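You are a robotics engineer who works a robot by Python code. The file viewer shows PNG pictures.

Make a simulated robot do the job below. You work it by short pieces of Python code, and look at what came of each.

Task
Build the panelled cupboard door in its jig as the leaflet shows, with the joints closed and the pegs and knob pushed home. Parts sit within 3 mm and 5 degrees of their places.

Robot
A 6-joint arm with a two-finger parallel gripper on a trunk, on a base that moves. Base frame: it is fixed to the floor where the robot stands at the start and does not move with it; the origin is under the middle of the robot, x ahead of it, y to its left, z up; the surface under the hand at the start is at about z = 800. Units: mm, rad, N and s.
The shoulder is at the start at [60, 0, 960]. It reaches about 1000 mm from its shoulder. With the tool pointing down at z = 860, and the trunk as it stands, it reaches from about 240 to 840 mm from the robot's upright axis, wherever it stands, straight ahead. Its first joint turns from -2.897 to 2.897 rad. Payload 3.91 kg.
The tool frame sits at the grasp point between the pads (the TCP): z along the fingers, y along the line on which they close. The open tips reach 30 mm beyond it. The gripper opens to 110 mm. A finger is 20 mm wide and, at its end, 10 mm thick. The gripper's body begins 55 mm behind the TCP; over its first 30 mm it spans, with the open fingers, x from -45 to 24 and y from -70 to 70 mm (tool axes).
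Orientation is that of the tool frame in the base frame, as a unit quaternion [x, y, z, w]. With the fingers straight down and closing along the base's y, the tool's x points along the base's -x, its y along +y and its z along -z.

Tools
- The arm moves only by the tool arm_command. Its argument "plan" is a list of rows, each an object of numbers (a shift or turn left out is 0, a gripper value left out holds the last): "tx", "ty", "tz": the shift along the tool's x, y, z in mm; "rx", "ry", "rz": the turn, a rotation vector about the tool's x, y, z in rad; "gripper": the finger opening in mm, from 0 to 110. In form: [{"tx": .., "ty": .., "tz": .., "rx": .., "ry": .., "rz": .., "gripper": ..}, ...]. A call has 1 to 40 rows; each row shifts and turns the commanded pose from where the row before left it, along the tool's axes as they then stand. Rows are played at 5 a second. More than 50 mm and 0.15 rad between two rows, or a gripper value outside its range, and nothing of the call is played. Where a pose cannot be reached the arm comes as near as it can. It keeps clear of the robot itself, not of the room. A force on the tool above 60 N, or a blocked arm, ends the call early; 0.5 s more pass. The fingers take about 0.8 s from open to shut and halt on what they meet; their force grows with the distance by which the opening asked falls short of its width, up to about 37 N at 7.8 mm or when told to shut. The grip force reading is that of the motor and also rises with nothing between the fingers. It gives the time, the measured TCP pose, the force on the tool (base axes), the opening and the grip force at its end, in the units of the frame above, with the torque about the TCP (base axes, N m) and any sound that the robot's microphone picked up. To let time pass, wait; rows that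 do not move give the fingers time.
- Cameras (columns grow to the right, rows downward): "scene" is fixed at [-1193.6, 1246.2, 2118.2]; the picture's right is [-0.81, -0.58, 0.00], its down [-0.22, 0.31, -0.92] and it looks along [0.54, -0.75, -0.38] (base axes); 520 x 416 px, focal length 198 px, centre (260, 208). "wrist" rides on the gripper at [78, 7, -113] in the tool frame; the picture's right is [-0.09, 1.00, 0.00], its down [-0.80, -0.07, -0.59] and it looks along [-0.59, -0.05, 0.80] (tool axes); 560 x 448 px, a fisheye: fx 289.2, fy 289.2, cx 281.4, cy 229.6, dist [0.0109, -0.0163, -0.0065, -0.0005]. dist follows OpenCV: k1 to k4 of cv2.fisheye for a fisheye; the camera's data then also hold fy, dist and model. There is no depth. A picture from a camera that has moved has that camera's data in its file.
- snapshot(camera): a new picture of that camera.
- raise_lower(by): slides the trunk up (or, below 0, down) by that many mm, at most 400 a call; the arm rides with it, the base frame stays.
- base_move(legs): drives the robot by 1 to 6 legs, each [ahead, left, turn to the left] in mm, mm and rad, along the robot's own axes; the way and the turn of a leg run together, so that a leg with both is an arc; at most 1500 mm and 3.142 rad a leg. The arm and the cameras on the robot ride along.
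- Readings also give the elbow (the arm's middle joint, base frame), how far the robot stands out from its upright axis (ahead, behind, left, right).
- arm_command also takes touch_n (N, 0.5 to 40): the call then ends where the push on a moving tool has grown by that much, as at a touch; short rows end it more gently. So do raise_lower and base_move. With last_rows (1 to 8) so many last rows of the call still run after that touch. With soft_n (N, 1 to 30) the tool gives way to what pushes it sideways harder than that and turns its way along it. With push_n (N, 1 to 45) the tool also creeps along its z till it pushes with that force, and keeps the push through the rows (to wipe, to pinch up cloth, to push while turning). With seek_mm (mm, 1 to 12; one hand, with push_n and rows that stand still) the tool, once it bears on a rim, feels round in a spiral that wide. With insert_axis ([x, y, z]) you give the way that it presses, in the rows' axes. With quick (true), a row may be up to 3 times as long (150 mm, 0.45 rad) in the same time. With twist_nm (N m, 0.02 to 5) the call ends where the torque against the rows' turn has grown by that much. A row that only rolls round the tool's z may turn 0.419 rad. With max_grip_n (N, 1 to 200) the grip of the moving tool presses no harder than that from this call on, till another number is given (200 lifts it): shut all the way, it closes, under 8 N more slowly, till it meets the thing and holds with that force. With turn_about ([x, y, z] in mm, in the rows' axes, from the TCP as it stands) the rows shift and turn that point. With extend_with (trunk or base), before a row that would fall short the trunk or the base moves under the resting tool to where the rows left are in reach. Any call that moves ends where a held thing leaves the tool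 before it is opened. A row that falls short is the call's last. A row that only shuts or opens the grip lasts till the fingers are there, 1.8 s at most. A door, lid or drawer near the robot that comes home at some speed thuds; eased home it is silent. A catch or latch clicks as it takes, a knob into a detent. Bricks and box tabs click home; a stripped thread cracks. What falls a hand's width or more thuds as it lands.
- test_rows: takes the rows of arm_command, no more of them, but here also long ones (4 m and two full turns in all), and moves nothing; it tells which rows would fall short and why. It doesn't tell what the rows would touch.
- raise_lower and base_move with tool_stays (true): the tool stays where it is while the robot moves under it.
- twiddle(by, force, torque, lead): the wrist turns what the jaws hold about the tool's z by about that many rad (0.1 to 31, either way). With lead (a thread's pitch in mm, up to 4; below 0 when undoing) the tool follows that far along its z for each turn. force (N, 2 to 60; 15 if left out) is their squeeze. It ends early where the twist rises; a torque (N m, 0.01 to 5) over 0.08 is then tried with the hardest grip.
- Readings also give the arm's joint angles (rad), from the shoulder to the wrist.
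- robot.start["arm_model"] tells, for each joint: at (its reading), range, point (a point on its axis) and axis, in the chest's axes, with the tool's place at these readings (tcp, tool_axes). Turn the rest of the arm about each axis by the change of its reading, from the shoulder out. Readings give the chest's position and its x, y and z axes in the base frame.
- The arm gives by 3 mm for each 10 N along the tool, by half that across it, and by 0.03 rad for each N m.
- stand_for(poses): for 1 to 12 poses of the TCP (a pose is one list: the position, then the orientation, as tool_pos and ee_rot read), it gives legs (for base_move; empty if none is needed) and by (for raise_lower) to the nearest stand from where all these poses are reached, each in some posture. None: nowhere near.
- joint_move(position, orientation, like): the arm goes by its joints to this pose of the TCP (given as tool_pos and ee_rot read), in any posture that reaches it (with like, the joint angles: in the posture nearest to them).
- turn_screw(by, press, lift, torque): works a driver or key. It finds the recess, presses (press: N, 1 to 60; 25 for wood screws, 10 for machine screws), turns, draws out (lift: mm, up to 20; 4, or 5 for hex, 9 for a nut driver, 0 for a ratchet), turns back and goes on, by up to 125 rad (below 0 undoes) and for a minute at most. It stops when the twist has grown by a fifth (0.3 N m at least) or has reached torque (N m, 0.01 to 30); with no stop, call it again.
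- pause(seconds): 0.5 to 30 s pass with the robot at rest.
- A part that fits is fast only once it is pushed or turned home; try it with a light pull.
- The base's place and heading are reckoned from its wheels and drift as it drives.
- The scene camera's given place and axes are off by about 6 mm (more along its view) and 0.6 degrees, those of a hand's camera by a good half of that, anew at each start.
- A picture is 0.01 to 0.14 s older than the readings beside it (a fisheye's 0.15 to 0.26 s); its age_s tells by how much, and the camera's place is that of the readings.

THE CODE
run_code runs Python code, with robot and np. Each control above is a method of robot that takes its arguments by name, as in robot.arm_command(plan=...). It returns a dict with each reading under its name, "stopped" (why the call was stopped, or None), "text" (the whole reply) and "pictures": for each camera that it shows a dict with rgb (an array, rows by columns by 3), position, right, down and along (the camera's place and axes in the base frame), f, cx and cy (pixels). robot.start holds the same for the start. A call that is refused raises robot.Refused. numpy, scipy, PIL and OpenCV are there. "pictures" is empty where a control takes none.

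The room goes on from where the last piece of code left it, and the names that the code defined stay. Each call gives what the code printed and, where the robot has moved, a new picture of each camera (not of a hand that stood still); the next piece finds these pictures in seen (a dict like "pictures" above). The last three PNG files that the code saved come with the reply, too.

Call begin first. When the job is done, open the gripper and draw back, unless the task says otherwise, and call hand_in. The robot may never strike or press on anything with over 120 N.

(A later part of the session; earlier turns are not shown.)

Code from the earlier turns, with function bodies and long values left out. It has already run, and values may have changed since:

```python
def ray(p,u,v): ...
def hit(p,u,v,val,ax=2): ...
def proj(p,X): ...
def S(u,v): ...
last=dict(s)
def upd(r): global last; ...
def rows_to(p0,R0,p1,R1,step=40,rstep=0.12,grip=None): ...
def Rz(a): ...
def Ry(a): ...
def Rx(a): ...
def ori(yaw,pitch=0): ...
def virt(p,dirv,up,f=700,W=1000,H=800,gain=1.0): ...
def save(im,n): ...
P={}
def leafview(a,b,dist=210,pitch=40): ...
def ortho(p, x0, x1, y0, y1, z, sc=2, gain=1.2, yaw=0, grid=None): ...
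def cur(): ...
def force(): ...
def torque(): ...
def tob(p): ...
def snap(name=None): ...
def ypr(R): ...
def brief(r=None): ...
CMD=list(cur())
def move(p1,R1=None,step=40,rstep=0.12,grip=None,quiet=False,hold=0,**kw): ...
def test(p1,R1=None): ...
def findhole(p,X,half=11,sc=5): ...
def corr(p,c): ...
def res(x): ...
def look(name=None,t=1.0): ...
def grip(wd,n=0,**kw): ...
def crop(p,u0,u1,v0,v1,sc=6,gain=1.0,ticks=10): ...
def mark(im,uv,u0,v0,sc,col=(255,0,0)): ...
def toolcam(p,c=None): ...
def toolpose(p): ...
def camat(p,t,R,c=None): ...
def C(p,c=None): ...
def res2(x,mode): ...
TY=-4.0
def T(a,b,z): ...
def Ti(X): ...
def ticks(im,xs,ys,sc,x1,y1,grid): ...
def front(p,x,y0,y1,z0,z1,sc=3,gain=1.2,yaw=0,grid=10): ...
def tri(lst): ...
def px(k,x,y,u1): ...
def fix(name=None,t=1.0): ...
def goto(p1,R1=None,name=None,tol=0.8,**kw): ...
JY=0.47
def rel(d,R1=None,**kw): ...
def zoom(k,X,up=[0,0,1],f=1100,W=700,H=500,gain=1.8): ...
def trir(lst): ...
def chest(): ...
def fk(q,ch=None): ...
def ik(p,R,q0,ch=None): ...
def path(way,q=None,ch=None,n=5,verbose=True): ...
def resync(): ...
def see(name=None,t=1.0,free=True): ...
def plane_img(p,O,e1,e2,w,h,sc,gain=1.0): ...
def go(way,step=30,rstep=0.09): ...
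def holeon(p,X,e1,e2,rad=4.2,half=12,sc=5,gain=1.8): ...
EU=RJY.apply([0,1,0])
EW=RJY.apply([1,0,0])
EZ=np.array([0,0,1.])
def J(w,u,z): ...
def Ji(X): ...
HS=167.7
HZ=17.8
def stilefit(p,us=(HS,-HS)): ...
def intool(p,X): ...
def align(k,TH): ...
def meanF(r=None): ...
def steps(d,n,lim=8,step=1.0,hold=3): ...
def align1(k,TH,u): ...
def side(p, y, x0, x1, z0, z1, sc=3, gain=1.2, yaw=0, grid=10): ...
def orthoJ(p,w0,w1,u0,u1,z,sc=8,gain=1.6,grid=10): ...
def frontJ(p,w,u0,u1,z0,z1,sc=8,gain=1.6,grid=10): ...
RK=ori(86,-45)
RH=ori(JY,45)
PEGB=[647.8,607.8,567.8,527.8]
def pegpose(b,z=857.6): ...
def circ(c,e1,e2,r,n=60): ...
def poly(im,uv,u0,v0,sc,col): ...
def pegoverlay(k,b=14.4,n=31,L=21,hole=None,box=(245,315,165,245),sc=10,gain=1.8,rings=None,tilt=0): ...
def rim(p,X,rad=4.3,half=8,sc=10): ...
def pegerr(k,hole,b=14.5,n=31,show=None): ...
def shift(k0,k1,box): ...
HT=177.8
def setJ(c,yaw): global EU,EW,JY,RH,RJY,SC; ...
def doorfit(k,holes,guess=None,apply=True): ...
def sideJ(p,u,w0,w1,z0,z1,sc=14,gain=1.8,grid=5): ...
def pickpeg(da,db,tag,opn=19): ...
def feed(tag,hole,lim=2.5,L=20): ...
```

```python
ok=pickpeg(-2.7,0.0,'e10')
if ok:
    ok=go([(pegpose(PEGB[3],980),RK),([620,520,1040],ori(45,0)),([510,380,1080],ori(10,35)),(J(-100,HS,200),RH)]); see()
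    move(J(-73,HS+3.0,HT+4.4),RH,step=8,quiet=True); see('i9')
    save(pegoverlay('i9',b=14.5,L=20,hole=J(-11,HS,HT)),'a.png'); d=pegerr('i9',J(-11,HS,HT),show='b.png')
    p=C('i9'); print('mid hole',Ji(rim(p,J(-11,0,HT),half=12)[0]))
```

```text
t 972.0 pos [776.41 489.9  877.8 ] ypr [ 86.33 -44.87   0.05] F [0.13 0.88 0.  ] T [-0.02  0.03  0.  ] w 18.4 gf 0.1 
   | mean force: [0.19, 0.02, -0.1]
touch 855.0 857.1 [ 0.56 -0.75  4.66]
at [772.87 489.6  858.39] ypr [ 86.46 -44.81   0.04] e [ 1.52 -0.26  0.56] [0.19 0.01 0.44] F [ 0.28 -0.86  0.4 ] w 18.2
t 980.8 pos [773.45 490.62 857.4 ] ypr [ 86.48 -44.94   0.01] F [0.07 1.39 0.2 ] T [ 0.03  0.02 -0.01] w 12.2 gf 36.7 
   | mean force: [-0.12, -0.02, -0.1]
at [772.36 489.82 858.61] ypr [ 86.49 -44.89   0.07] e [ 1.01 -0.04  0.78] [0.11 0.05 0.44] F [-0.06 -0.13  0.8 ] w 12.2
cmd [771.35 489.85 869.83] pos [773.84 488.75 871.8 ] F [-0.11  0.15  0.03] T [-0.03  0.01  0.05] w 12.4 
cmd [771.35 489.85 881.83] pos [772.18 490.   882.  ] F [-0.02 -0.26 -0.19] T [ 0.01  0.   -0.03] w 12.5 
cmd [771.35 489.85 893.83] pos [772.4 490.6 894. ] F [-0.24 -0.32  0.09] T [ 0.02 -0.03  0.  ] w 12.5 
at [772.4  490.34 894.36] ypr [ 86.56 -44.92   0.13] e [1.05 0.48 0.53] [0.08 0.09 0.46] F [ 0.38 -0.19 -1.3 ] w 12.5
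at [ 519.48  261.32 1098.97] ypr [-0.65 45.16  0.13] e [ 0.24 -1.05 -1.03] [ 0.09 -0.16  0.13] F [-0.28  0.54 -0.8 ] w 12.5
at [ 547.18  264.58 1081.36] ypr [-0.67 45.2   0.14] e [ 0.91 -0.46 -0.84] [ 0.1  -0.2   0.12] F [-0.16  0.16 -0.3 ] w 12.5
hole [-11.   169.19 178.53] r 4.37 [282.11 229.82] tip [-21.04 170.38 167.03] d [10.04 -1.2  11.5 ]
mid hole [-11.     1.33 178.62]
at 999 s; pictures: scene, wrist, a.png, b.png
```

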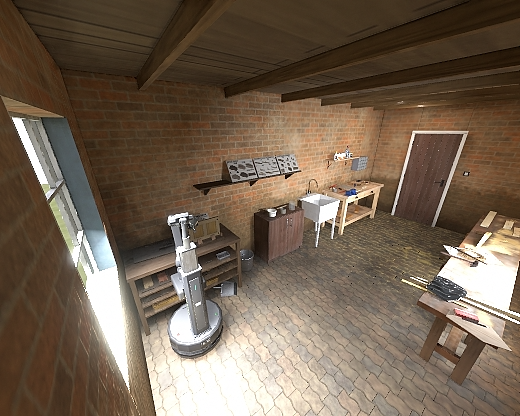

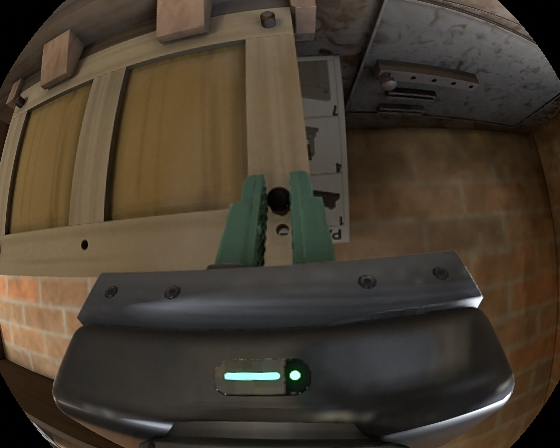

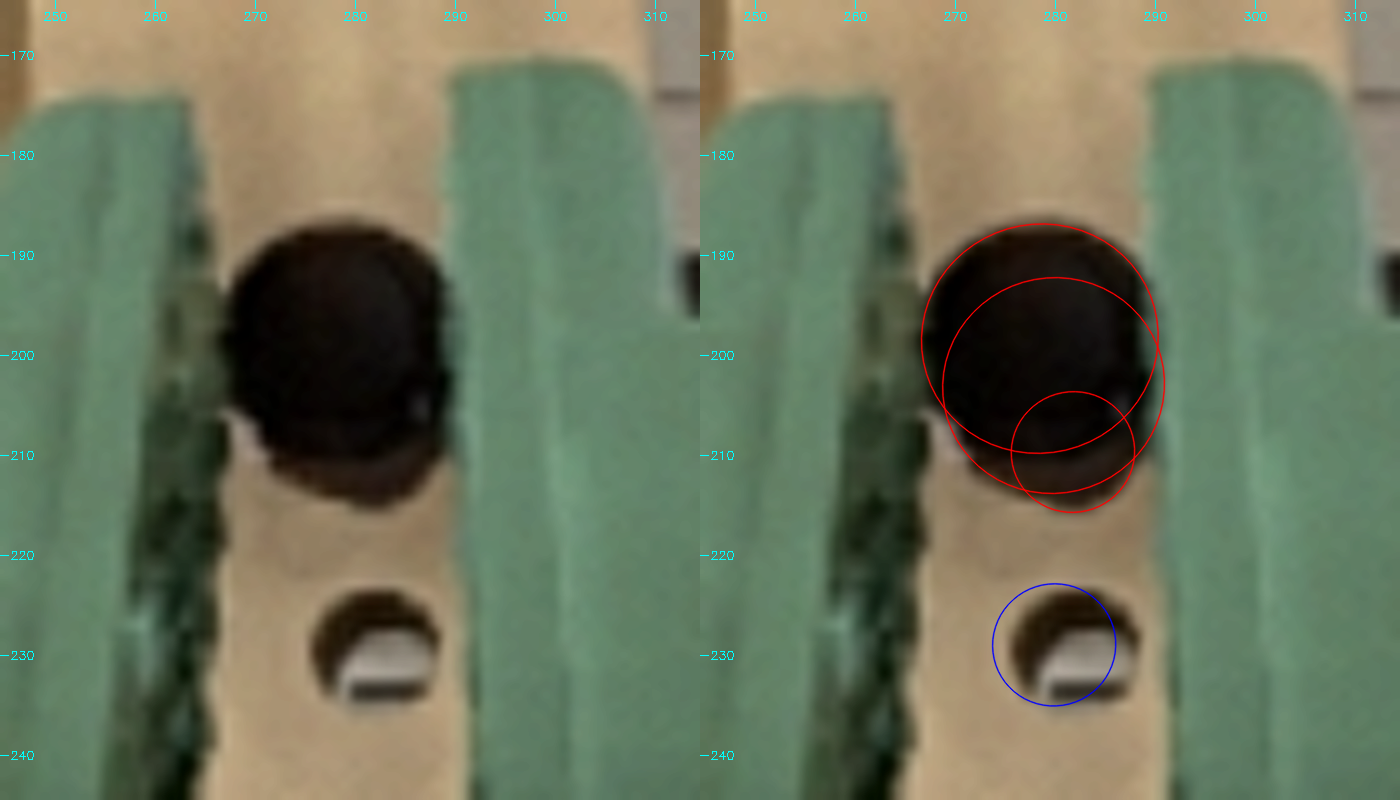

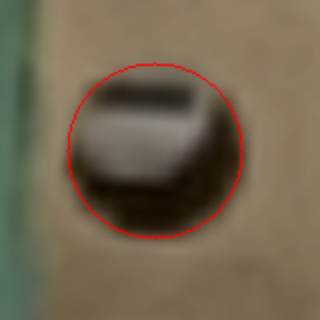

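```python
rel(-1.2*EU+11.1*EZ+4*EW,step=3,quiet=True)
see('i10',free=False); print(Ji(C('i10')['tcp'])); save(pegoverlay('i10',b=14.5,L=20,hole=J(-11,HS+1,HT)),'a.png')
ok=steps(2*EW,11,lim=1.9,step=1)
if ok: steps(0.7*EW,7,lim=1.9,step=0.35)
see('i11',free=False); print(Ji(C('i11')['tcp']))
```

```text
at [ 550.91  262.99 1093.02] ypr [-0.62 45.16  0.11] e [ 0.42 -0.69 -0.07] [ 0.05 -0.12  0.12] F [-0.73 -0.03 -0.1 ] w 12.5
[-68.34 168.7  193.02]
cmd [ 552.49  263.66 1093.09] pos [ 553.34  264.54 1093.3 ] F [ 0.04 -0.02 -0.24] T [ 0.02 -0.03 -0.03] w 12.5 
cmd [ 554.49  263.63 1093.09] pos [ 555.82  263.03 1092.6 ] F [0.01 0.07 0.12] T [0.   0.02 0.01] w 12.5 
cmd [ 556.49  263.61 1093.09] pos [ 558.39  263.55 1092.7 ] F [-0.15  0.13 -0.22] T [-0.03  0.02  0.  ] w 12.5 
cmd [ 558.49  263.58 1093.09] pos [ 560.22  263.09 1092.4 ] F [ 0.26  0.   -0.04] T [ 0.04 -0.02 -0.01] w 12.5 
cmd [ 560.49  263.56 1093.09] pos [ 561.3   263.65 1091.8 ] F [ 0.28 -0.15 -0.1 ] T [0.02 0.01 0.01] w 12.5 
cmd [ 562.48  263.54 1093.09] pos [ 564.74  262.77 1094.4 ] F [ 0.07 -0.17 -0.56] T [ 0.02  0.04 -0.03] w 12.5 
cmd [ 564.48  263.51 1093.09] pos [ 567.02  263.2  1092.7 ] F [-0.5   0.15 -0.57] T [ 0.01  0.06 -0.02] w 12.5 
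cmd [ 566.48  263.49 1093.09] pos [ 569.45  262.2  1094.3 ] F [-0.75  0.01 -0.78] T [0.03 0.05 0.  ] w 12.5 
cmd [ 568.48  263.46 1093.09] pos [ 570.11  262.42 1093.3 ] F [ 0.09 -0.1  -1.11] T [0.01 0.07 0.02] w 12.5 
cmd [ 570.48  263.44 1093.09] pos [ 572.14  263.29 1092.8 ] F [-0.5  -0.27 -1.61] T [ 0.02  0.04 -0.04] w 12.5 
cmd [ 572.48  263.41 1093.09] pos [ 575.02  262.85 1094.1 ] F [-0.55 -0.5  -2.22] T [0.02 0.12 0.03] w 12.5 
at [ 575.13  263.25 1093.98] ypr [-0.66 45.01  0.16] e [ 2.65 -0.17  0.89] [0.09 0.04 0.12] F [ 0.25  0.19 -2.8 ] w 12.5
[-44.12 169.25 193.98]
at 1017 s; pictures: scene, wrist, a.png
```

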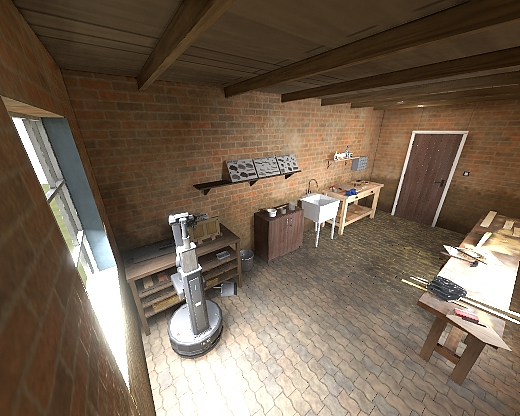

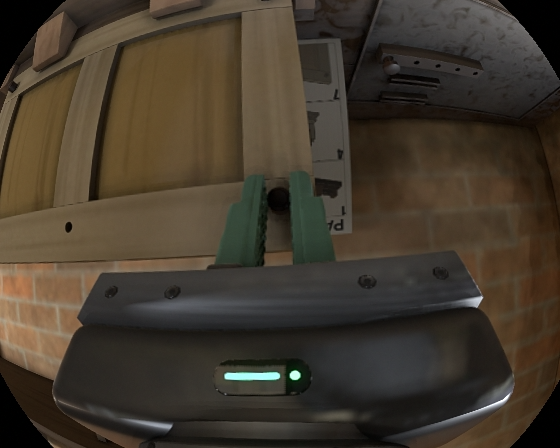

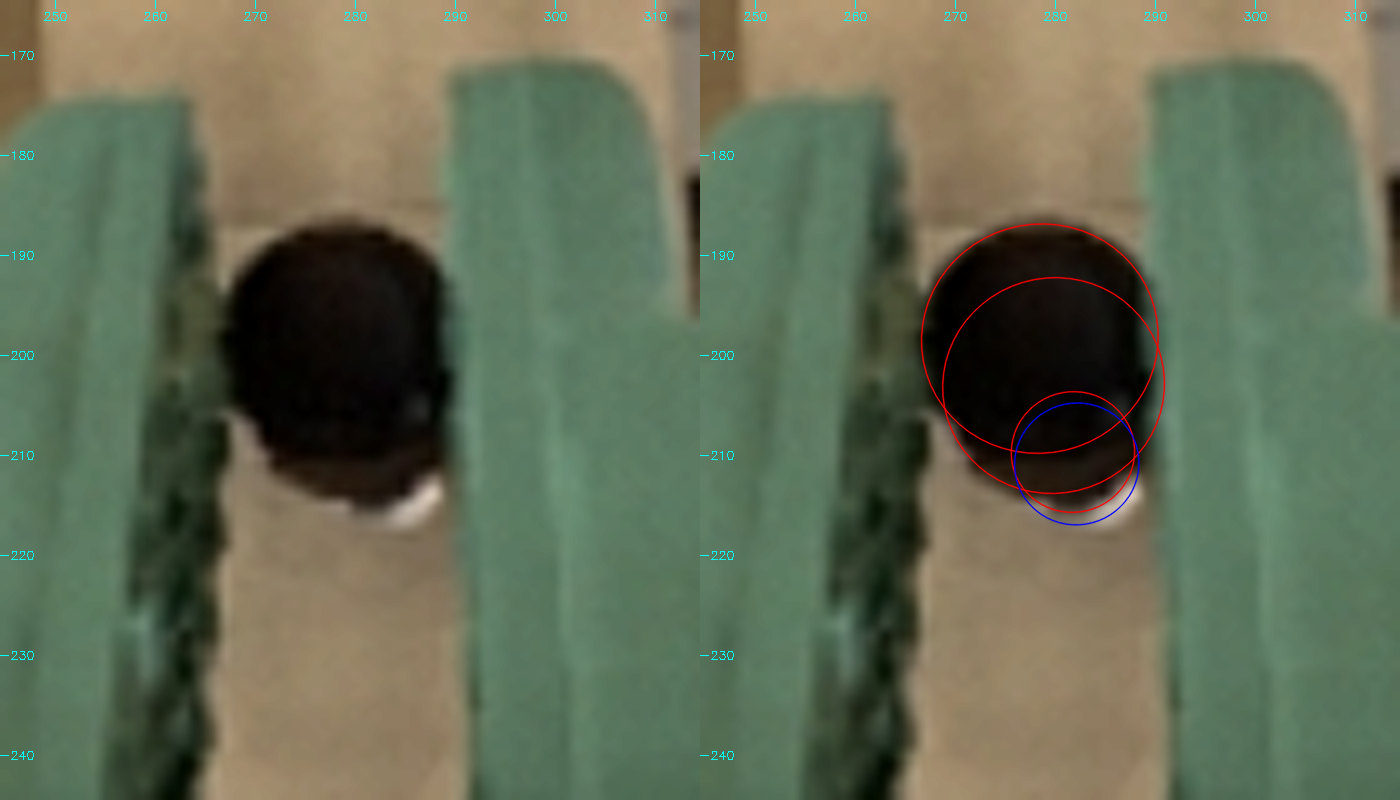

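```python
steps(-0.9*EZ,1,lim=9,step=0.5)
steps(0.8*EW,4,lim=2.2,step=0.4)
grip(24,1); rel(-45*EW+20*EZ,step=10,quiet=True); see('i12')
RV=ori(-90+JY,0)
path([(J(-90,HS,270),ori(-30,30)),(J(-6.6,HS,270),RV),(J(-6.6,HS,196),RV),(J(-6.6,-HS,260),RV),(J(-6.6,-HS,196),RV)])
ok=go([(J(-90,HS,275),ori(-30,30)),(J(-20,HS,275),RV)]); grip(56)
move(J(-20,HS-10,245),RV,step=8,quiet=True); see('u1')
p=C('u1'); print(Ji(p['tcp']),Ji(CMD[0]),Ji(p['position']))
save(np.hstack([orthoJ(p,-40,25,140,200,z,10,1.8) for z in (205,HT)]),'a.png')
```

```text
cmd [ 572.48  263.41 1092.19] pos [ 575.14  262.47 1093.7 ] F [-0.39  0.4  -0.72] T [-0.04  0.04  0.02] w 12.5 
cmd [ 573.28  263.4  1092.19] pos [ 576.88  262.62 1091.7 ] F [ 0.22 -0.1  -0.06] T [-0.01 -0.01  0.02] w 12.5 
cmd [ 574.08  263.4  1092.19] pos [ 577.07  262.37 1092.5 ] F [ 0.05 -0.44  0.12] T [0.04 0.01 0.02] w 12.5 
cmd [ 574.88  263.39 1092.19] pos [ 577.83  262.61 1093.6 ] F [-0.18  0.08 -0.14] T [0.02 0.03 0.04] w 12.5 
cmd [ 575.68  263.38 1092.19] pos [ 579.52  263.9  1092.7 ] F [-0.37 -0.05  0.11] T [ 0.02 -0.03  0.  ] w 12.5 
t 1023.8 pos [ 579.55  264.43 1093.  ] ypr [-0.64 45.16  0.15] F [ 0.32 -0.   -0.6 ] T [ 0.02 -0.03  0.02] w 23.7 gf 0.0 
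   | mean force: [-0.16, 0.04, 0.32]
at [ 531.84  263.75 1112.22] ypr [-0.66 45.21  0.13] e [ 1.15 -0.17  0.03] [ 0.07 -0.16  0.09] F [-0.31  0.63  0.5 ] w 23.7
[ 529.  262. 1170.] [-30.  30.  -0.] q [ 0.36 -0.    1.57 -0.1   1.06  0.2 ] err 0.0 min5 0.82 el [ 124.  497. 1389.] fe [ 464.  374. 1341.] wr [ 441.  313. 1348.]
[ 613.  261. 1170.] [-91.  -0.   0.] q [0.34 0.41 1.02 0.   1.71 1.26] err 0.0 min5 1.18 el [ 289.  439. 1374.] fe [ 635.  322. 1375.] wr [ 613.  261. 1375.]
[ 613.  261. 1096.] [-91.  -0.   0.] q [0.34 0.43 1.2  0.   1.51 1.26] err 0.0 min5 1.51 el [ 296.  437. 1371.] fe [ 635.  322. 1301.] wr [ 613.  261. 1301.]
[ 609.  -74. 1160.] [-91.  -0.   0.] q [ 0.82  1.01  0.07 -0.01  2.01  0.77] err 22.5 min5 1.58 el [ 405.  236. 1230.] fe [ 642.  -12. 1355.] wr [ 594.  -56. 1355.]
[ 609.  -74. 1096.] [-91.  -0.   0.] q [ 0.82  1.06  0.14 -0.    1.95  0.77] err 16.8 min5 1.95 el [ 412.  226. 1214.] fe [ 657.  -30. 1302.] wr [ 609.  -74. 1301.]
t 1032.8 pos [ 601.1   261.55 1176.2 ] ypr [-90.55  -0.05   0.32] F [-0.44  0.7  -0.4 ] T [-0.01  0.03  0.  ] w 55.6 gf 0.2 
   | mean force: [0.08, -0.08, 0.14]
at [ 599.79  250.91 1145.52] ypr [-90.57  -0.09   0.27] e [ 0.67 -0.5   0.52] [ 0.09 -0.27  0.12] F [ 0.12 -1.01  0.  ] w 55.6
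[-19.32 157.21 245.52] [-19.83 157.58 245.13] [-11.25 232.8  358.18]
at 1035 s; pictures: scene, wrist, a.png
```

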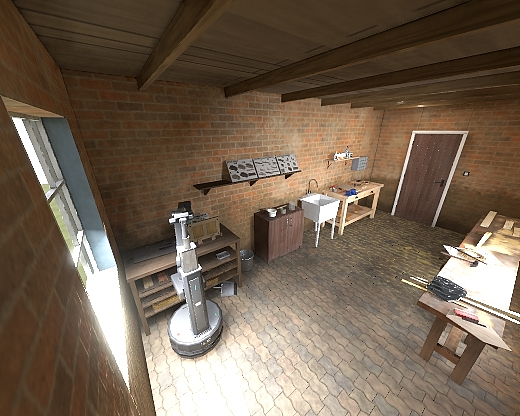

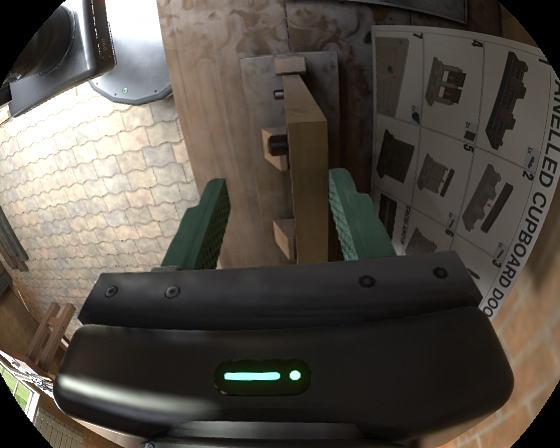

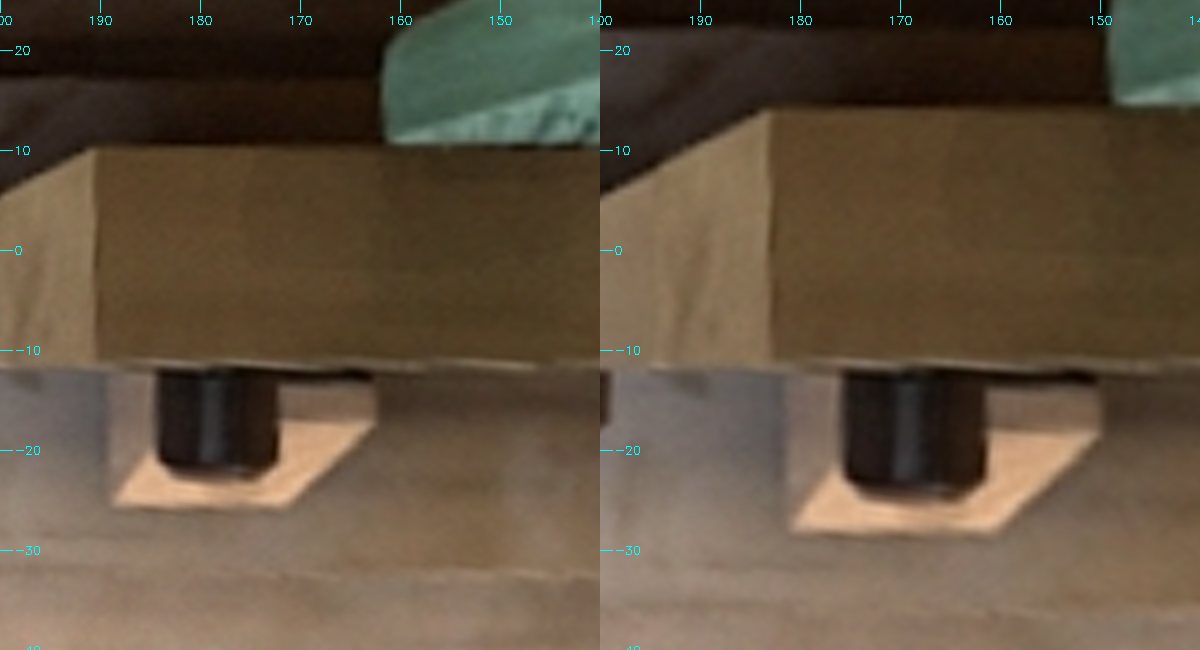

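```python
def pinch(tag):
    grip(0,3,max_grip_n=5); grip(0,5,max_grip_n=200); see(tag,free=False); grip(56,1)
move(J(-7.7,HS+0.5,245),RV,step=6,quiet=True)
r=move(J(-7.7,HS+0.5,196),RV,step=4,touch_n=3)
if not r['stopped']:
    pinch('u2')
    move(J(-7.7,HS,270),RV,step=10,quiet=True); see('u3')
```

```text
t 1039.0 pos [ 612.73  261.65 1096.3 ] ypr [-90.55  -0.12   0.23] F [-0.53  0.35 -0.3 ] T [ 0.01 -0.01  0.03] w 55.6 gf 0.0 
t 1044.8 pos [ 613.81  261.9  1096.  ] ypr [-90.55  -0.2   -0.28] F [0.16 0.16 0.8 ] T [-0.01  0.03  0.02] w 34.3 gf 7.3 
   | mean force: [-0.16, 0.23, 0.04]
t 1046.1 pos [ 613.56  262.02 1095.9 ] ypr [-90.64   0.28  -0.2 ] F [-0.66  0.1   2.1 ] T [ 0.    0.   -0.03] w 34.1 gf 36.7 
   | mean force: [-0.45, 0.28, 1.51]
at [ 613.2   261.99 1096.71] ypr [-90.66   0.3   -0.15] e [1.66 0.23 0.71] [-0.3   0.16  0.03] F [-0.   -0.32  3.  ] w 34.1
t 1048.2 pos [ 613.74  260.51 1096.4 ] ypr [-90.64   0.21  -0.29] F [0.68 1.48 0.2 ] T [0.02 0.02 0.01] w 56.2 gf 0.1 
   | mean force: [-0.19, -0.31, 0.79]
at [ 613.37  260.62 1169.51] ypr [-90.59   0.22  -0.13] e [ 1.83 -0.64 -0.49] [-0.22  0.13  0.1 ] F [ 1.03 -1.56 -0.1 ] w 56.2
at 1051 s; pictures: scene, wrist
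```

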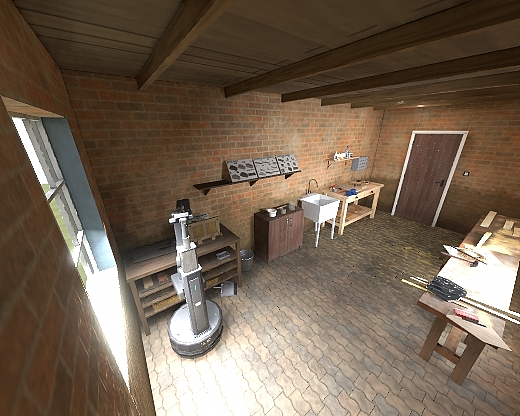

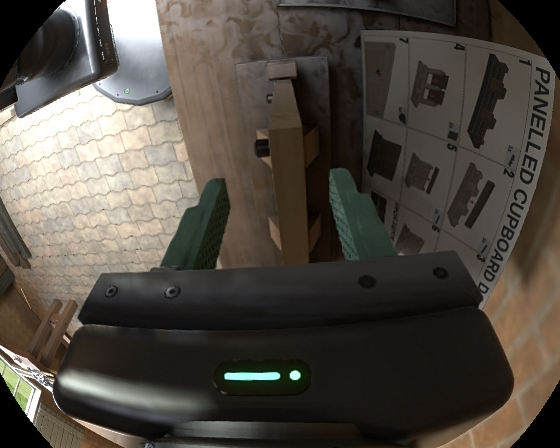

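```python
go([([480,300,1190],ori(-30,10))])
cp,cR=chest(); ch2=(cp+[0,-250,0],cR)
RR=ori(90+JY,60); RV2=ori(90+JY,0)
q=path([([480,50,1190],ori(-30,10)),(J(-20,-HS,275),ori(45,0)),(J(-6.6,-HS,250),RV2),(J(-6.6,-HS,196),RV2),(J(-6.6,-HS,270),RV2),(J(-6.6,-290,250),ori(90,20)),(J(-6.6,-270,30),RR),(J(-6.6,-HS-18,-7.4),RR)],q=np.array(last['joint angles']),ch=ch2)
path([([480,300,1100],ori(30,0)),([620,450,1020],ori(45,0)),(pegpose(478.5,950),RK),(pegpose(478.5,865),RK),(pegpose(478.5,980),RK),([520,380,1080],ori(10,35)),(J(-100,0,200),RH),(J(-50,0,192),RH)],ch=ch2);
```

```text
[ 480.   50. 1190.] [-30.  10.   0.] q [ 0.33  0.01  1.43 -0.03  1.54  0.2 ] err 0.0 min5 1.54 el [ 126.  245. 1390.] fe [ 472.  129. 1390.] wr [ 449.   68. 1392.]
[ 595.  -74. 1175.] [45. -0.  0.] q [ 0.51  0.48  0.91  0.    1.75 -1.28] err 0.0 min5 1.56 el [ 307.  156. 1364.] fe [ 628.  -17. 1380.] wr [ 595.  -74. 1380.]
[ 609.  -74. 1150.] [89. -0.  0.] q [ 0.49  0.51  0.94  0.    1.7  -2.04] err 0.0 min5 1.70 el [ 317.  153. 1360.] fe [ 640.  -17. 1355.] wr [ 609.  -74. 1355.]
[ 609.  -74. 1096.] [89. -0.  0.] q [ 0.49  0.52  1.07  0.    1.55 -2.04] err 0.0 min5 1.55 el [ 321.  151. 1358.] fe [ 640.  -17. 1301.] wr [ 609.  -74. 1301.]
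[ 609.  -74. 1170.] [89. -0.  0.] q [ 0.49  0.51  0.88  0.    1.75 -2.04] err 0.0 min5 1.59 el [ 318.  153. 1359.] fe [ 640.  -17. 1375.] wr [ 609.  -74. 1375.]
[ 607. -196. 1150.] [90. 20.  0.] q [ 0.76  0.79  0.51  0.28  2.01 -2.21] err 26.4 min5 1.81 el [ 367.   46. 1299.] fe [ 632. -200. 1350.] wr [ 591. -248. 1333.]
[ 607. -176.  930.] [89. 60.  0.] q [ 0.87  1.09  0.7   0.73  2.01 -2.28] err 42.6 min5 2.01 el [ 404.  -42. 1203.] fe [ 627. -301. 1076.] wr [ 583. -324. 1034.]
[608. -92. 893.] [89. 60.  0.] q [ 0.79  1.08  0.84  0.74  1.98 -2.32] err 32.6 min5 1.98 el [ 423.  -20. 1207.] fe [ 652. -247. 1036.] wr [ 606. -270.  995.]
[ 480.  300. 1100.] [30. -0.  0.] q [-0.42  0.02  1.65  0.    1.47 -0.09] err 0.0 min5 1.47 el [ 132.  212. 1390.] fe [ 454.  360. 1305.] wr [ 480.  300. 1305.]
[ 620.  450. 1020.] [45. -0.  0.] q [-0.58  0.49  1.33  0.    1.32 -0.2 ] err 0.0 min5 1.32 el [ 303.  318. 1362.] fe [ 585.  505. 1225.] wr [ 620.  450. 1225.]
[770. 440. 950.] [ 86. -45.   0.] q [-0.59  1.09  0.74 -0.61  1.81 -0.89] err 0.0 min5 1.45 el [ 466.  434. 1201.] fe [ 743.  625. 1059.] wr [ 780.  585. 1095.]
[770. 440. 865.] [ 86. -45.   0.] q [-0.59  1.18  0.8  -0.59  1.69 -0.8 ] err 0.0 min5 1.69 el [ 483.  446. 1168.] fe [739. 622. 976.] wr [ 780.  585. 1010.]
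[770. 440. 980.] [ 86. -45.   0.] q [-0.59  1.07  0.7  -0.62  1.86 -0.93] err 0.0 min5 1.72 el [ 462.  430. 1210.] fe [ 745.  625. 1088.] wr [ 780.  585. 1125.]
[ 520.  380. 1080.] [10. 35. -0.] q [-0.72 -0.05  1.96 -0.46  0.75  0.81] err 0.0 min5 0.75 el [ 117.  182. 1386.] fe [ 360.  398. 1220.] wr [ 404.  360. 1248.]
[ 517.   95. 1100.] [-1. 45.  0.] q [ 0.34 -0.14  1.88  0.36  0.67 -0.52] err 0.0 min5 0.63 el [  68.  265. 1379.] fe [ 397.  152. 1268.] wr [ 372.   96. 1245.]
[ 567.   94. 1092.] [-1. 45.  0.] q [ 0.28 -0.01  1.82  0.33  0.6  -0.46] err 0.0 min5 0.60 el [ 117.  245. 1389.] fe [ 445.  153. 1257.] wr [ 422.   96. 1237.]
at 1055 s; pictures: scene, wrist
```

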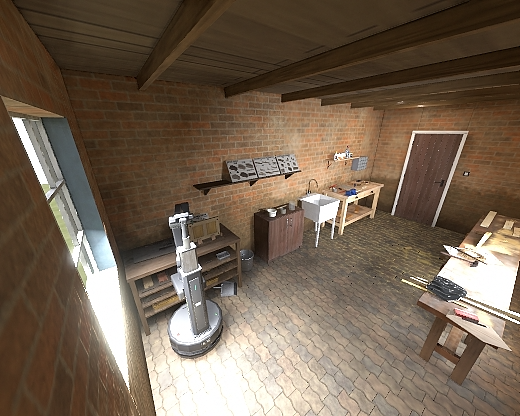

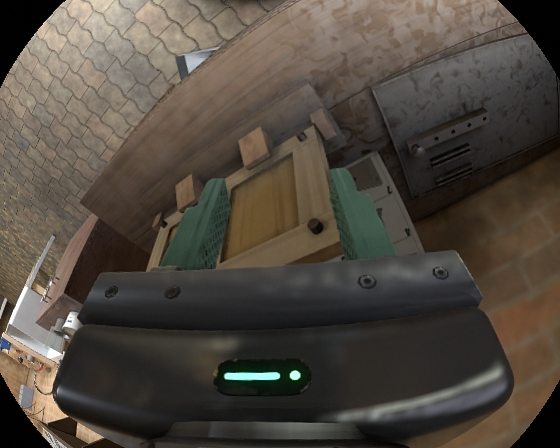

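```python
print(cp)
for w_,u_,dz in [(110,150,0),(110,150,120),(90,60,0),(90,60,100),(100,100,120)]:
    print('stand',w_,u_,dz); ch2=(np.array([w_,u_,cp[2]+dz]),cR)
    path([(J(-6.6,-HS,270),RV2),(J(-6.6,-300,230),ori(90,10)),(J(-6.6,-280,60),ori(90,45)),(J(-6.6,-250,0),RR),(J(-6.6,-HS-18,-7.4),RR)],q=np.array(last['joint angles']),ch=ch2)
```

```text
[111.06 478.54 959.4 ]
stand 110 150 0
[ 609.  -74. 1170.] [89. -0.  0.] q [ 0.35  0.41  1.02  0.    1.71 -1.9 ] err 0.0 min5 1.55 el [ 288.  109. 1374.] fe [ 632.  -13. 1375.] wr [ 609.  -74. 1375.]
[ 607. -206. 1130.] [90. 10.  0.] q [ 0.63  0.65  0.76  0.15  1.83 -2.16] err 0.0 min5 1.72 el [ 348.   23. 1333.] fe [ 645. -190. 1342.] wr [ 607. -242. 1332.]
[ 607. -186.  960.] [90. 45.  0.] q [ 0.76  0.92  0.84  0.58  1.91 -2.28] err 0.0 min5 1.84 el [ 398.  -62. 1259.] fe [ 651. -297. 1140.] wr [ 607. -331. 1105.]
[ 608. -156.  900.] [89. 60.  0.] q [ 0.78  1.05  0.89  0.75  1.96 -2.31] err 0.0 min5 1.92 el [ 420.  -89. 1218.] fe [ 651. -312. 1043.] wr [ 605. -334. 1002.]
[608. -92. 893.] [89. 60.  0.] q [ 0.7   0.97  1.07  0.77  1.83 -2.34] err 0.0 min5 1.83 el [ 422.  -57. 1243.] fe [ 653. -248. 1035.] wr [ 606. -270.  995.]
stand 110 150 120
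[ 609.  -74. 1170.] [89. -0.  0.] q [ 0.35  0.45  1.29  0.    1.39 -1.9 ] err 0.0 min5 1.39 el [ 305.  103. 1488.] fe [ 632.  -13. 1375.] wr [ 609.  -74. 1375.]
[ 607. -206. 1130.] [90. 10.  0.] q [ 0.63  0.69  1.02  0.14  1.53 -2.21] err 0.0 min5 1.41 el [ 362.   13. 1442.] fe [ 647. -191. 1341.] wr [ 607. -242. 1332.]
[ 607. -186.  960.] [90. 45.  0.] q [ 0.76  1.08  0.91  0.55  1.72 -2.4 ] err 0.0 min5 1.56 el [ 429.  -90. 1328.] fe [ 656. -301. 1135.] wr [ 607. -331. 1105.]
[ 608. -156.  900.] [89. 60.  0.] q [ 0.77  1.24  0.88  0.71  1.82 -2.44] err 0.0 min5 1.74 el [ 451. -118. 1268.] fe [ 656. -314. 1038.] wr [ 605. -334. 1002.]
[608. -92. 893.] [89. 60.  0.] q [ 0.7   1.18  1.05  0.75  1.69 -2.47] err 0.0 min5 1.69 el [ 462.  -89. 1290.] fe [ 659. -251. 1029.] wr [ 606. -270.  995.]
stand 90 60 0
[ 609.  -74. 1170.] [89. -0.  0.] q [ 0.16  0.37  1.07  0.    1.7  -1.71] err 0.0 min5 1.55 el [ 259.   45. 1378.] fe [ 620.  -10. 1375.] wr [ 609.  -74. 1375.]
[ 607. -206. 1130.] [90. 10.  0.] q [ 0.48  0.55  0.92  0.16  1.76 -2.02] err 0.0 min5 1.70 el [ 311.  -20. 1353.] fe [ 636. -185. 1342.] wr [ 607. -242. 1332.]
[ 607. -186.  960.] [90. 45.  0.] q [ 0.63  0.82  1.04  0.63  1.77 -2.22] err 0.0 min5 1.74 el [ 377. -101. 1290.] fe [ 648. -296. 1141.] wr [ 607. -331. 1105.]
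[ 608. -156.  900.] [89. 60.  0.] q [ 0.65  0.95  1.08  0.81  1.81 -2.3 ] err 0.0 min5 1.78 el [ 408. -131. 1249.] fe [ 650. -311. 1044.] wr [ 605. -334. 1002.]
[608. -92. 893.] [89. 60.  0.] q [ 0.56  0.9   1.22  0.85  1.69 -2.31] err 0.0 min5 1.69 el [ 410.  -99. 1266.] fe [ 652. -247. 1036.] wr [ 606. -270.  995.]
stand 90 60 100
[ 609.  -74. 1170.] [89. -0.  0.] q [ 0.16  0.41  1.3   0.    1.43 -1.71] err 0.0 min5 1.43 el [ 273.   43. 1474.] fe [ 620.  -10. 1375.] wr [ 609.  -74. 1375.]
[ 607. -206. 1130.] [90. 10.  0.] q [ 0.48  0.59  1.13  0.16  1.5  -2.06] err 0.0 min5 1.43 el [ 326.  -28. 1445.] fe [ 639. -186. 1342.] wr [ 607. -242. 1332.]
[ 607. -186.  960.] [90. 45.  0.] q [ 0.63  0.95  1.1   0.61  1.61 -2.34] err 0.0 min5 1.51 el [ 411. -126. 1349.] fe [ 653. -299. 1137.] wr [ 607. -331. 1105.]
[ 608. -156.  900.] [89. 60.  0.] q [ 0.65  1.12  1.07  0.79  1.69 -2.42] err 0.0 min5 1.62 el [ 444. -157. 1291.] fe [ 656. -314. 1039.] wr [ 605. -334. 1002.]
[608. -92. 893.] [89. 60.  0.] q [ 0.56  1.08  1.21  0.84  1.58 -2.44] err 0.0 min5 1.58 el [ 453. -125. 1306.] fe [ 657. -250. 1030.] wr [ 606. -270.  995.]
stand 100 100 120
[ 609.  -74. 1170.] [89. -0.  0.] q [ 0.25  0.43  1.33  0.    1.38 -1.8 ] err 0.0 min5 1.38 el [ 289.   70. 1491.] fe [ 625.  -11. 1375.] wr [ 609.  -74. 1375.]
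[ 607. -206. 1130.] [90. 10.  0.] q [ 0.55  0.64  1.11  0.15  1.48 -2.13] err 0.0 min5 1.39 el [ 345.  -10. 1454.] fe [ 643. -189. 1341.] wr [ 607. -242. 1332.]
[ 607. -186.  960.] [90. 45.  0.] q [ 0.69  1.02  1.03  0.58  1.64 -2.38] err 0.0 min5 1.50 el [ 424. -113. 1347.] fe [ 655. -300. 1136.] wr [ 607. -331. 1105.]
[ 608. -156.  900.] [89. 60.  0.] q [ 0.71  1.19  0.99  0.75  1.73 -2.44] err 0.0 min5 1.66 el [ 451. -143. 1286.] fe [ 657. -314. 1038.] wr [ 605. -334. 1002.]
[608. -92. 893.] [89. 60.  0.] q [ 0.62  1.14  1.14  0.8   1.61 -2.47] err 0.0 min5 1.61 el [ 462. -112. 1304.] fe [ 658. -251. 1029.] wr [ 606. -270.  995.]
at 1055 s; pictures: none, as the robot has not moved
```

```python
def doordist(q,ch=None):
    L=fk(q,ch)[2]; out=[]
    for a,b in [('sh','el'),('el','fa'),('fa','fe'),('fe','wr')]:
        X=np.array([Ji(L[a]+(L[b]-L[a])*t) for t in np.linspace(0,1,40)])
        out.append(np.linalg.norm(np.maximum(np.abs(X-[0,0,80])-[11,190,125],0),axis=1).min())
    return np.array(out)
for dz in (0,100):
    ch2=(np.array([108,150,cp[2]+dz]),cR); q=np.array(last['joint angles'])
    for pp,R in [(J(-6.6,-HS,270),RV2),(J(-6.6,-300,230),ori(90,10)),(J(-6.6,-280,60),ori(90,45)),(J(-6.6,-250,0),RR),(J(-6.6,-HS-18,-7.4),RR)]:
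        q=path([(pp,R)],q=q,ch=ch2,verbose=False); print(dz,doordist(q,ch2))
go([([430,380,1200],ori(-10,10))])
r=upd(robot.base_move(legs=[[-5,-328,0]])); resync(); brief(); print(last['robot x, y, heading'],chest()[0])
see()
```

```text
0 [380.97 311.28 263.12 270.  ]
0 [331.05 251.78 225.23 254.86]
0 [257.38 158.48 133.5  205.13]
0 [216.57 134.44 123.17 216.27]
0 [229.43 128.42  85.84 153.38]
100 [403.99 363.37 269.84 269.83]
100 [367.87 303.04 248.76 254.91]
100 [278.36 176.24 148.85 208.36]
100 [222.55 136.45 126.67 219.34]
100 [232.95 125.58  87.66 156.93]
t 1058.4 pos [ 430.72   50.05 1200.2 ] ypr [-9.88 10.27  0.07] F [-0.03  0.73 -0.6 ] T [0.01 0.01 0.  ] w 56.2 gf 0.0 
[151.5, 106.2, -0.302] [109.09 148.69 959.9 ]
at [ 430.11   50.46 1200.4 ] ypr [-9.9  10.26 -0.01] e [-0.61  0.41  0.2 ] [-0.08  0.02 -0.03] F [-0.38  0.19 -0.2 ] w 56.2
at 1059 s; pictures: scene, wrist
```

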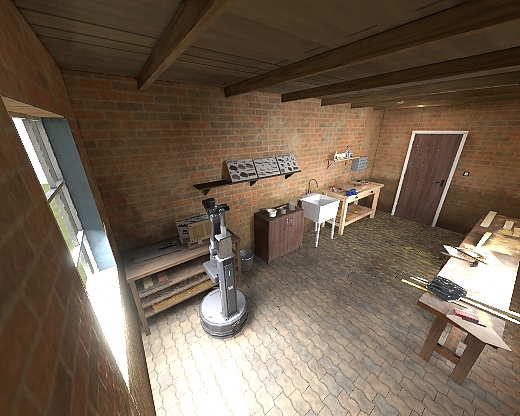

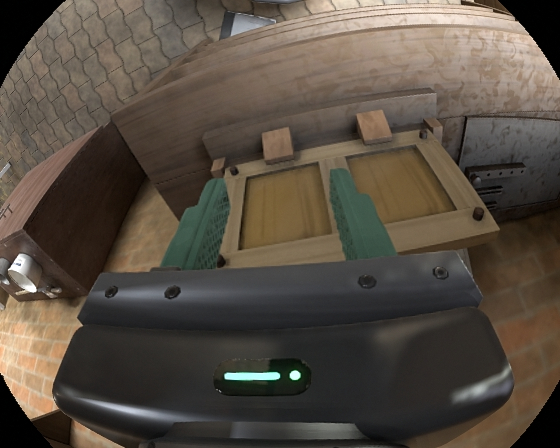

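```python
r=upd(robot.raise_lower(by=100)); resync(); see()
ok=go([(J(-40,100,330),ori(45,0)),(J(-3,170,255),RV2)]); grip(70); see('u4')
ok=go([(J(-3,-150,255),RV2)]); see('u5')
save(np.vstack([np.hstack([orthoJ(C('u4'),-40,25,130,200,z,9,1.8) for z in (205,HT)]),np.hstack([orthoJ(C('u5'),-40,25,-205,-135,z,9,1.8) for z in (205,HT)])]),'a.png')
for k in ['u4','u5']: print(Ji(C(k)['tcp']),Ji(C(k)['position']))
print(Ji(CMD[0]))
```

```text
at [ 429.57   50.55 1299.38] ypr [-9.86 10.19 -0.01] e [-0.14  0.31 -0.92] [-0.06  0.09  0.01] F [0.6  0.09 0.9 ] w 56.2
t 1068.5 pos [ 618.37  263.06 1153.6 ] ypr [89.29  0.04  0.25] F [-0.54 -0.28 -1.1 ] T [ 0.02 -0.    0.02] w 70.3 gf 0.1 
   | mean force: [-0.13, -0.29, 0.07]
at [ 617.29  262.25 1153.27] ypr [89.23 -0.1   0.26] e [ 1.03 -1.25 -1.73] [-0.09  0.26 -0.08] F [-0.41  0.6   0.9 ] w 70.3
at [ 612.42  -56.27 1155.06] ypr [89.22  0.01 -0.12] e [0.02 0.21 0.06] [ 0.01 -0.12 -0.08] F [-0.5   0.26  0.2 ] w 70.3
[ -1.96 168.76 253.27] [-10.31  93.2  365.93]
[  -2.98 -149.79  255.06] [ -12.08 -225.56  367.53]
[  -3.   -149.94  255.02]
at 1074 s; pictures: scene, wrist, a.png
```

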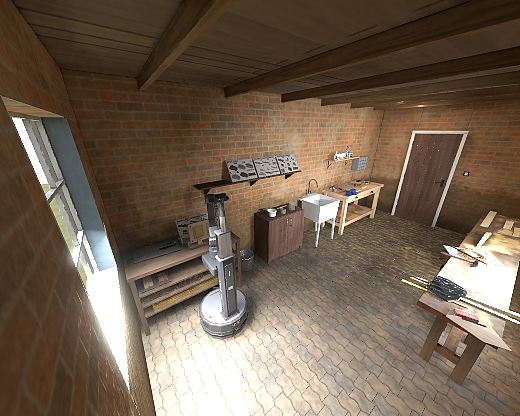

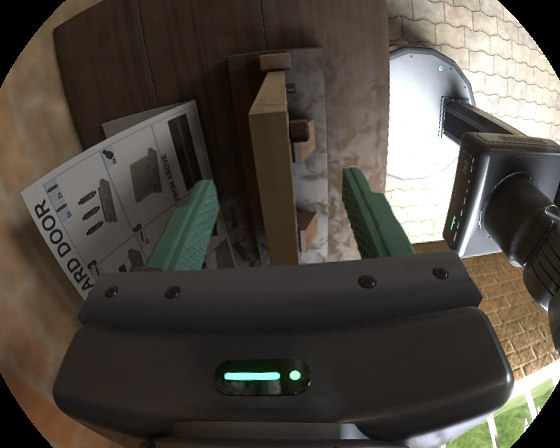

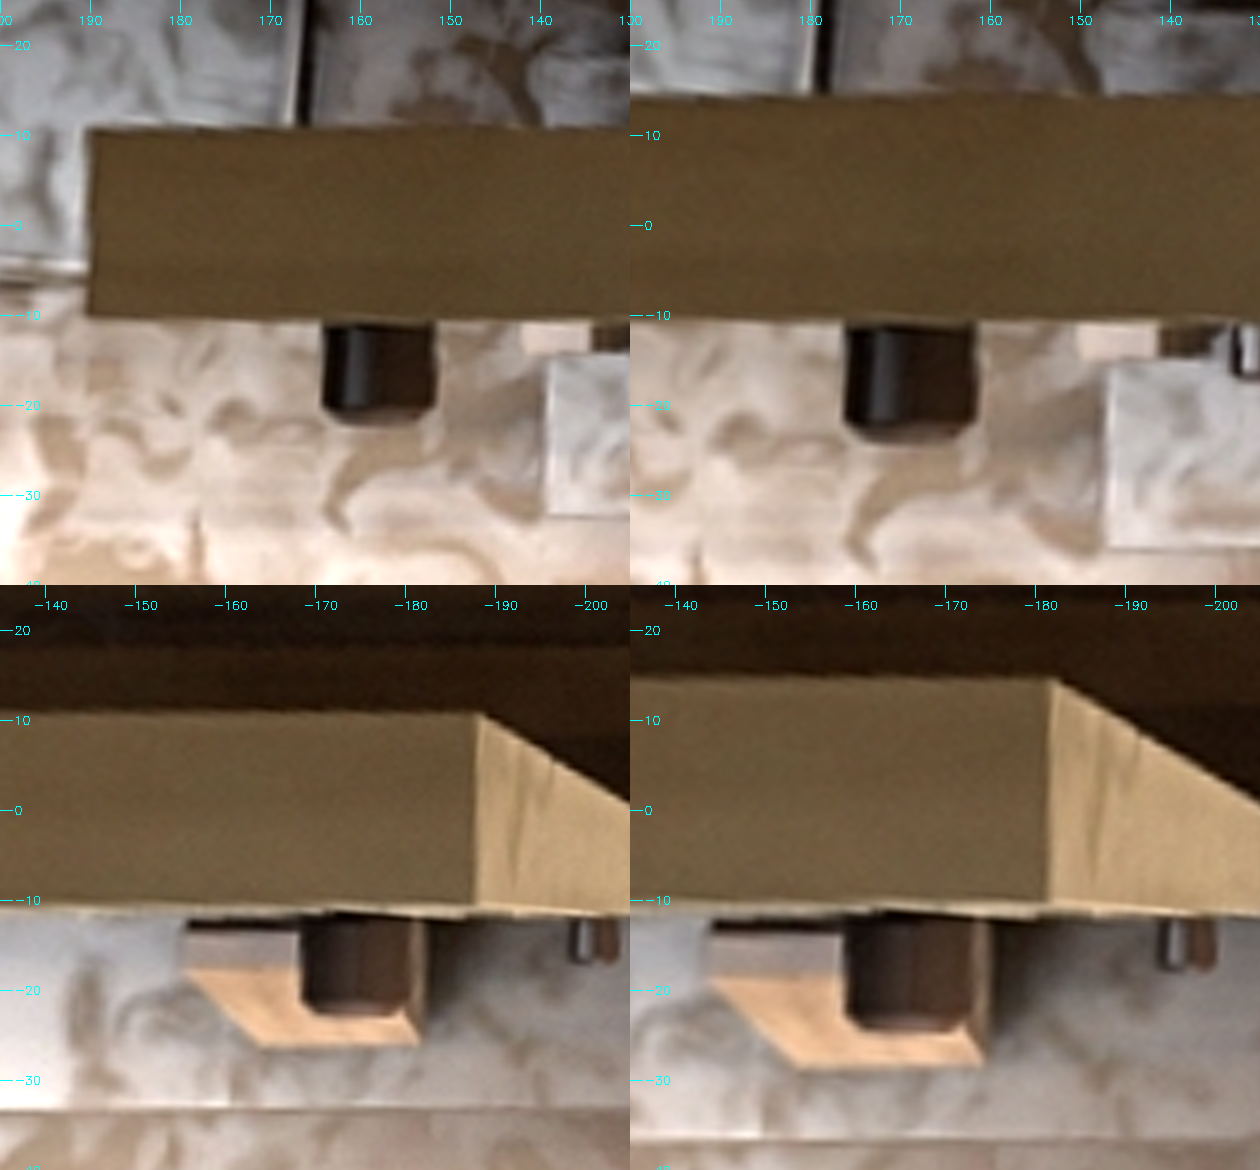

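```python
setJ(J(0,1.0,0),JY); grip(56)
move(J(-6.9,-HS,245),RV2,step=6,quiet=True)
r=move(J(-6.9,-HS,196),RV2,step=4,touch_n=3)
if not r['stopped']:
    pinch('u6')
    move(J(-6.9,-HS,270),RV2,step=10,quiet=True)
    ok=go([(J(-6.6,-300,250),ori(90+JY,10)),(J(-6.6,-285,60),ori(90+JY,45)),(J(-4,-255,0),RR)],step=20); see('u7')
    p=C('u7'); print(Ji(p['tcp']),Ji(CMD[0]),Ji(p['position']))
    save(np.hstack([sideJ(p,u,-40,30,-45,10,10) for u in (-190,-HS)]),'a.png')
```

```text
t 1075.2 pos [ 612.69  -56.01 1155.6 ] ypr [89.2  -0.07 -0.09] F [ 0.38  0.12 -0.1 ] T [-0.01 -0.    0.01] w 56.4 gf 0.1 
   | mean force: [0.02, -0.03, 0.2]
t 1079.6 pos [ 608.32  -73.62 1096.6 ] ypr [89.2 -0.   0. ] F [-0.34  0.41 -0.4 ] T [ 0.01  0.06 -0.01] w 56.4 gf 0.1 
t 1085.4 pos [ 608.01  -73.62 1097.1 ] ypr [89.2 -0.   0. ] F [1.01 0.12 2.1 ] T [-0.   -0.05  0.01] w 34.7 gf 4.1 
   | mean force: [0.14, -0.23, 1.12]
t 1086.7 pos [ 608.13  -73.68 1097.1 ] ypr [89.2 -0.   0. ] F [-0.2  -0.69  2.  ] T [ 0.01 -0.03 -0.03] w 34.4 gf 34.7 
   | mean force: [0.26, -0.08, 2.09]
at [ 608.46  -72.99 1097.1 ] ypr [89.08 -0.07 -0.01] e [0.17 0.14 1.1 ] [-0.07 -0.01 -0.23] F [ 0.63 -0.64  1.7 ] w 34.3
t 1088.8 pos [ 608.35  -73.72 1096.3 ] ypr [89.04 -0.09  0.07] F [-0.07 -0.76  0.4 ] T [-0.01  0.01  0.02] w 56.6 gf 0.0 
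   | mean force: [0.27, -0.14, 0.83]
at [ 609.53 -160.    899.97] ypr [89.26 60.21 -0.1 ] e [-0.61  0.46 -0.03] [ 0.21 -0.05 -0.13] F [0.73 0.03 0.5 ] w 56.6
[  -4.62 -254.54   -0.03] [  -4.15 -254.89   -0.01] [ -13.68 -389.79   -9.9 ]
at 1097 s; pictures: scene, wrist, a.png
```

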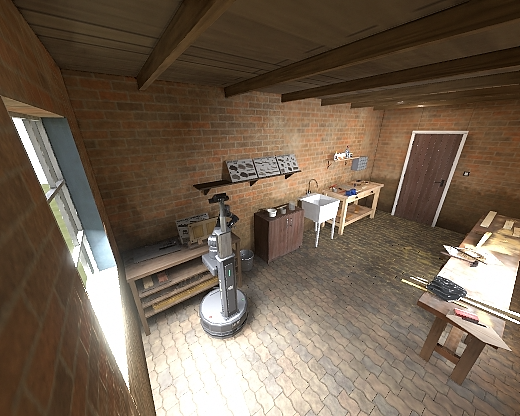

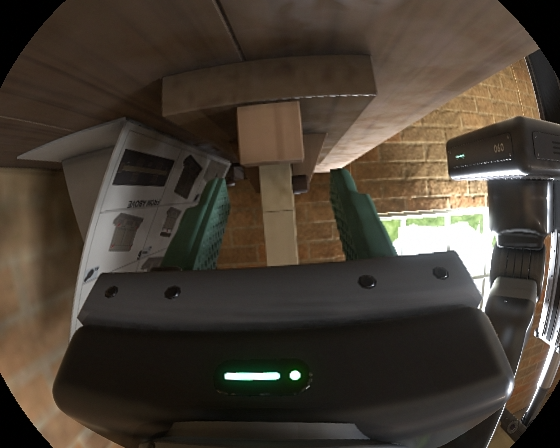

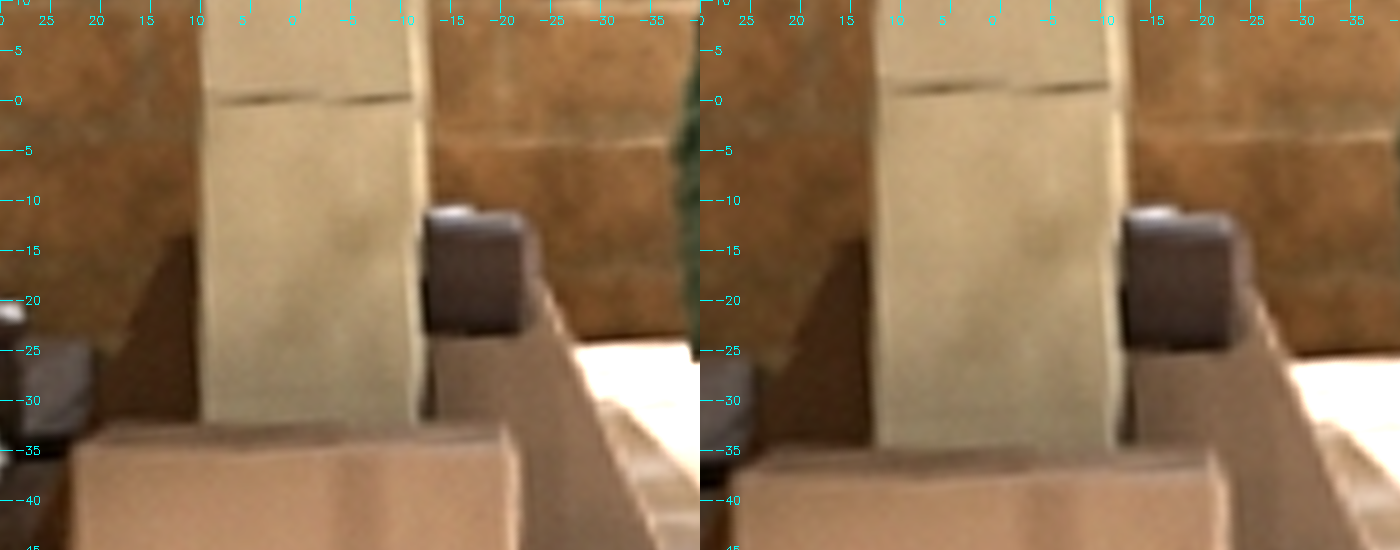

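```python
move(J(-7.2,-245,-3),RR,step=4,quiet=True)
r=move(J(-7.2,-HS-18,-HZ+10.4),RR,step=4,touch_n=3)
if not r['stopped']:
    pinch('u8')
    move(J(-7.2,-255,0),RR,step=8,quiet=True)
    ok=go([(J(-6.6,-285,60),ori(90+JY,45)),(J(-6.6,-300,250),ori(90+JY,10)),(J(-120,-150,290),ori(45,10))],step=25)
    brief()
```

```text
t 1101.7 pos [608.15 -91.87 891.7 ] ypr [89.42 60.17 -0.24] F [-0.16 -0.16  0.7 ] T [0.   0.02 0.03] w 56.6 gf 0.1 
t 1107.5 pos [608.41 -91.36 892.2 ] ypr [89.33 59.93 -0.04] F [0.29 0.73 2.3 ] T [0.05 0.05 0.01] w 34.9 gf 3.4 
   | mean force: [0.19, 0.19, 0.93]
t 1108.8 pos [608.42 -90.73 891.5 ] ypr [89.16 60.21  0.2 ] F [1.05 0.97 2.8 ] T [0.1  0.02 0.01] w 34.2 gf 34.3 
   | mean force: [0.82, 0.87, 3.15]
at [607.36 -91.18 891.13] ypr [89.14 60.15  0.21] e [-0.42 -0.06 -1.47] [0.15 0.1  0.02] F [1.15 1.   3.  ] w 34.2
t 1110.9 pos [607.84 -91.23 891.2 ] ypr [89.07 60.26  0.36] F [ 0.31 -1.27  0.  ] T [-0.01 -0.01  0.03] w 56.2 gf 0.0 
   | mean force: [0.22, 0.53, 1.3]
t 1120.0 pos [ 497.7   -53.84 1189.9 ] ypr [45.18 10.02 -0.06] F [-0.67 -0.22 -0.2 ] T [ 0.02 -0.02  0.02] w 56.2 gf 0.1
at 1120 s; pictures: scene, wrist
```

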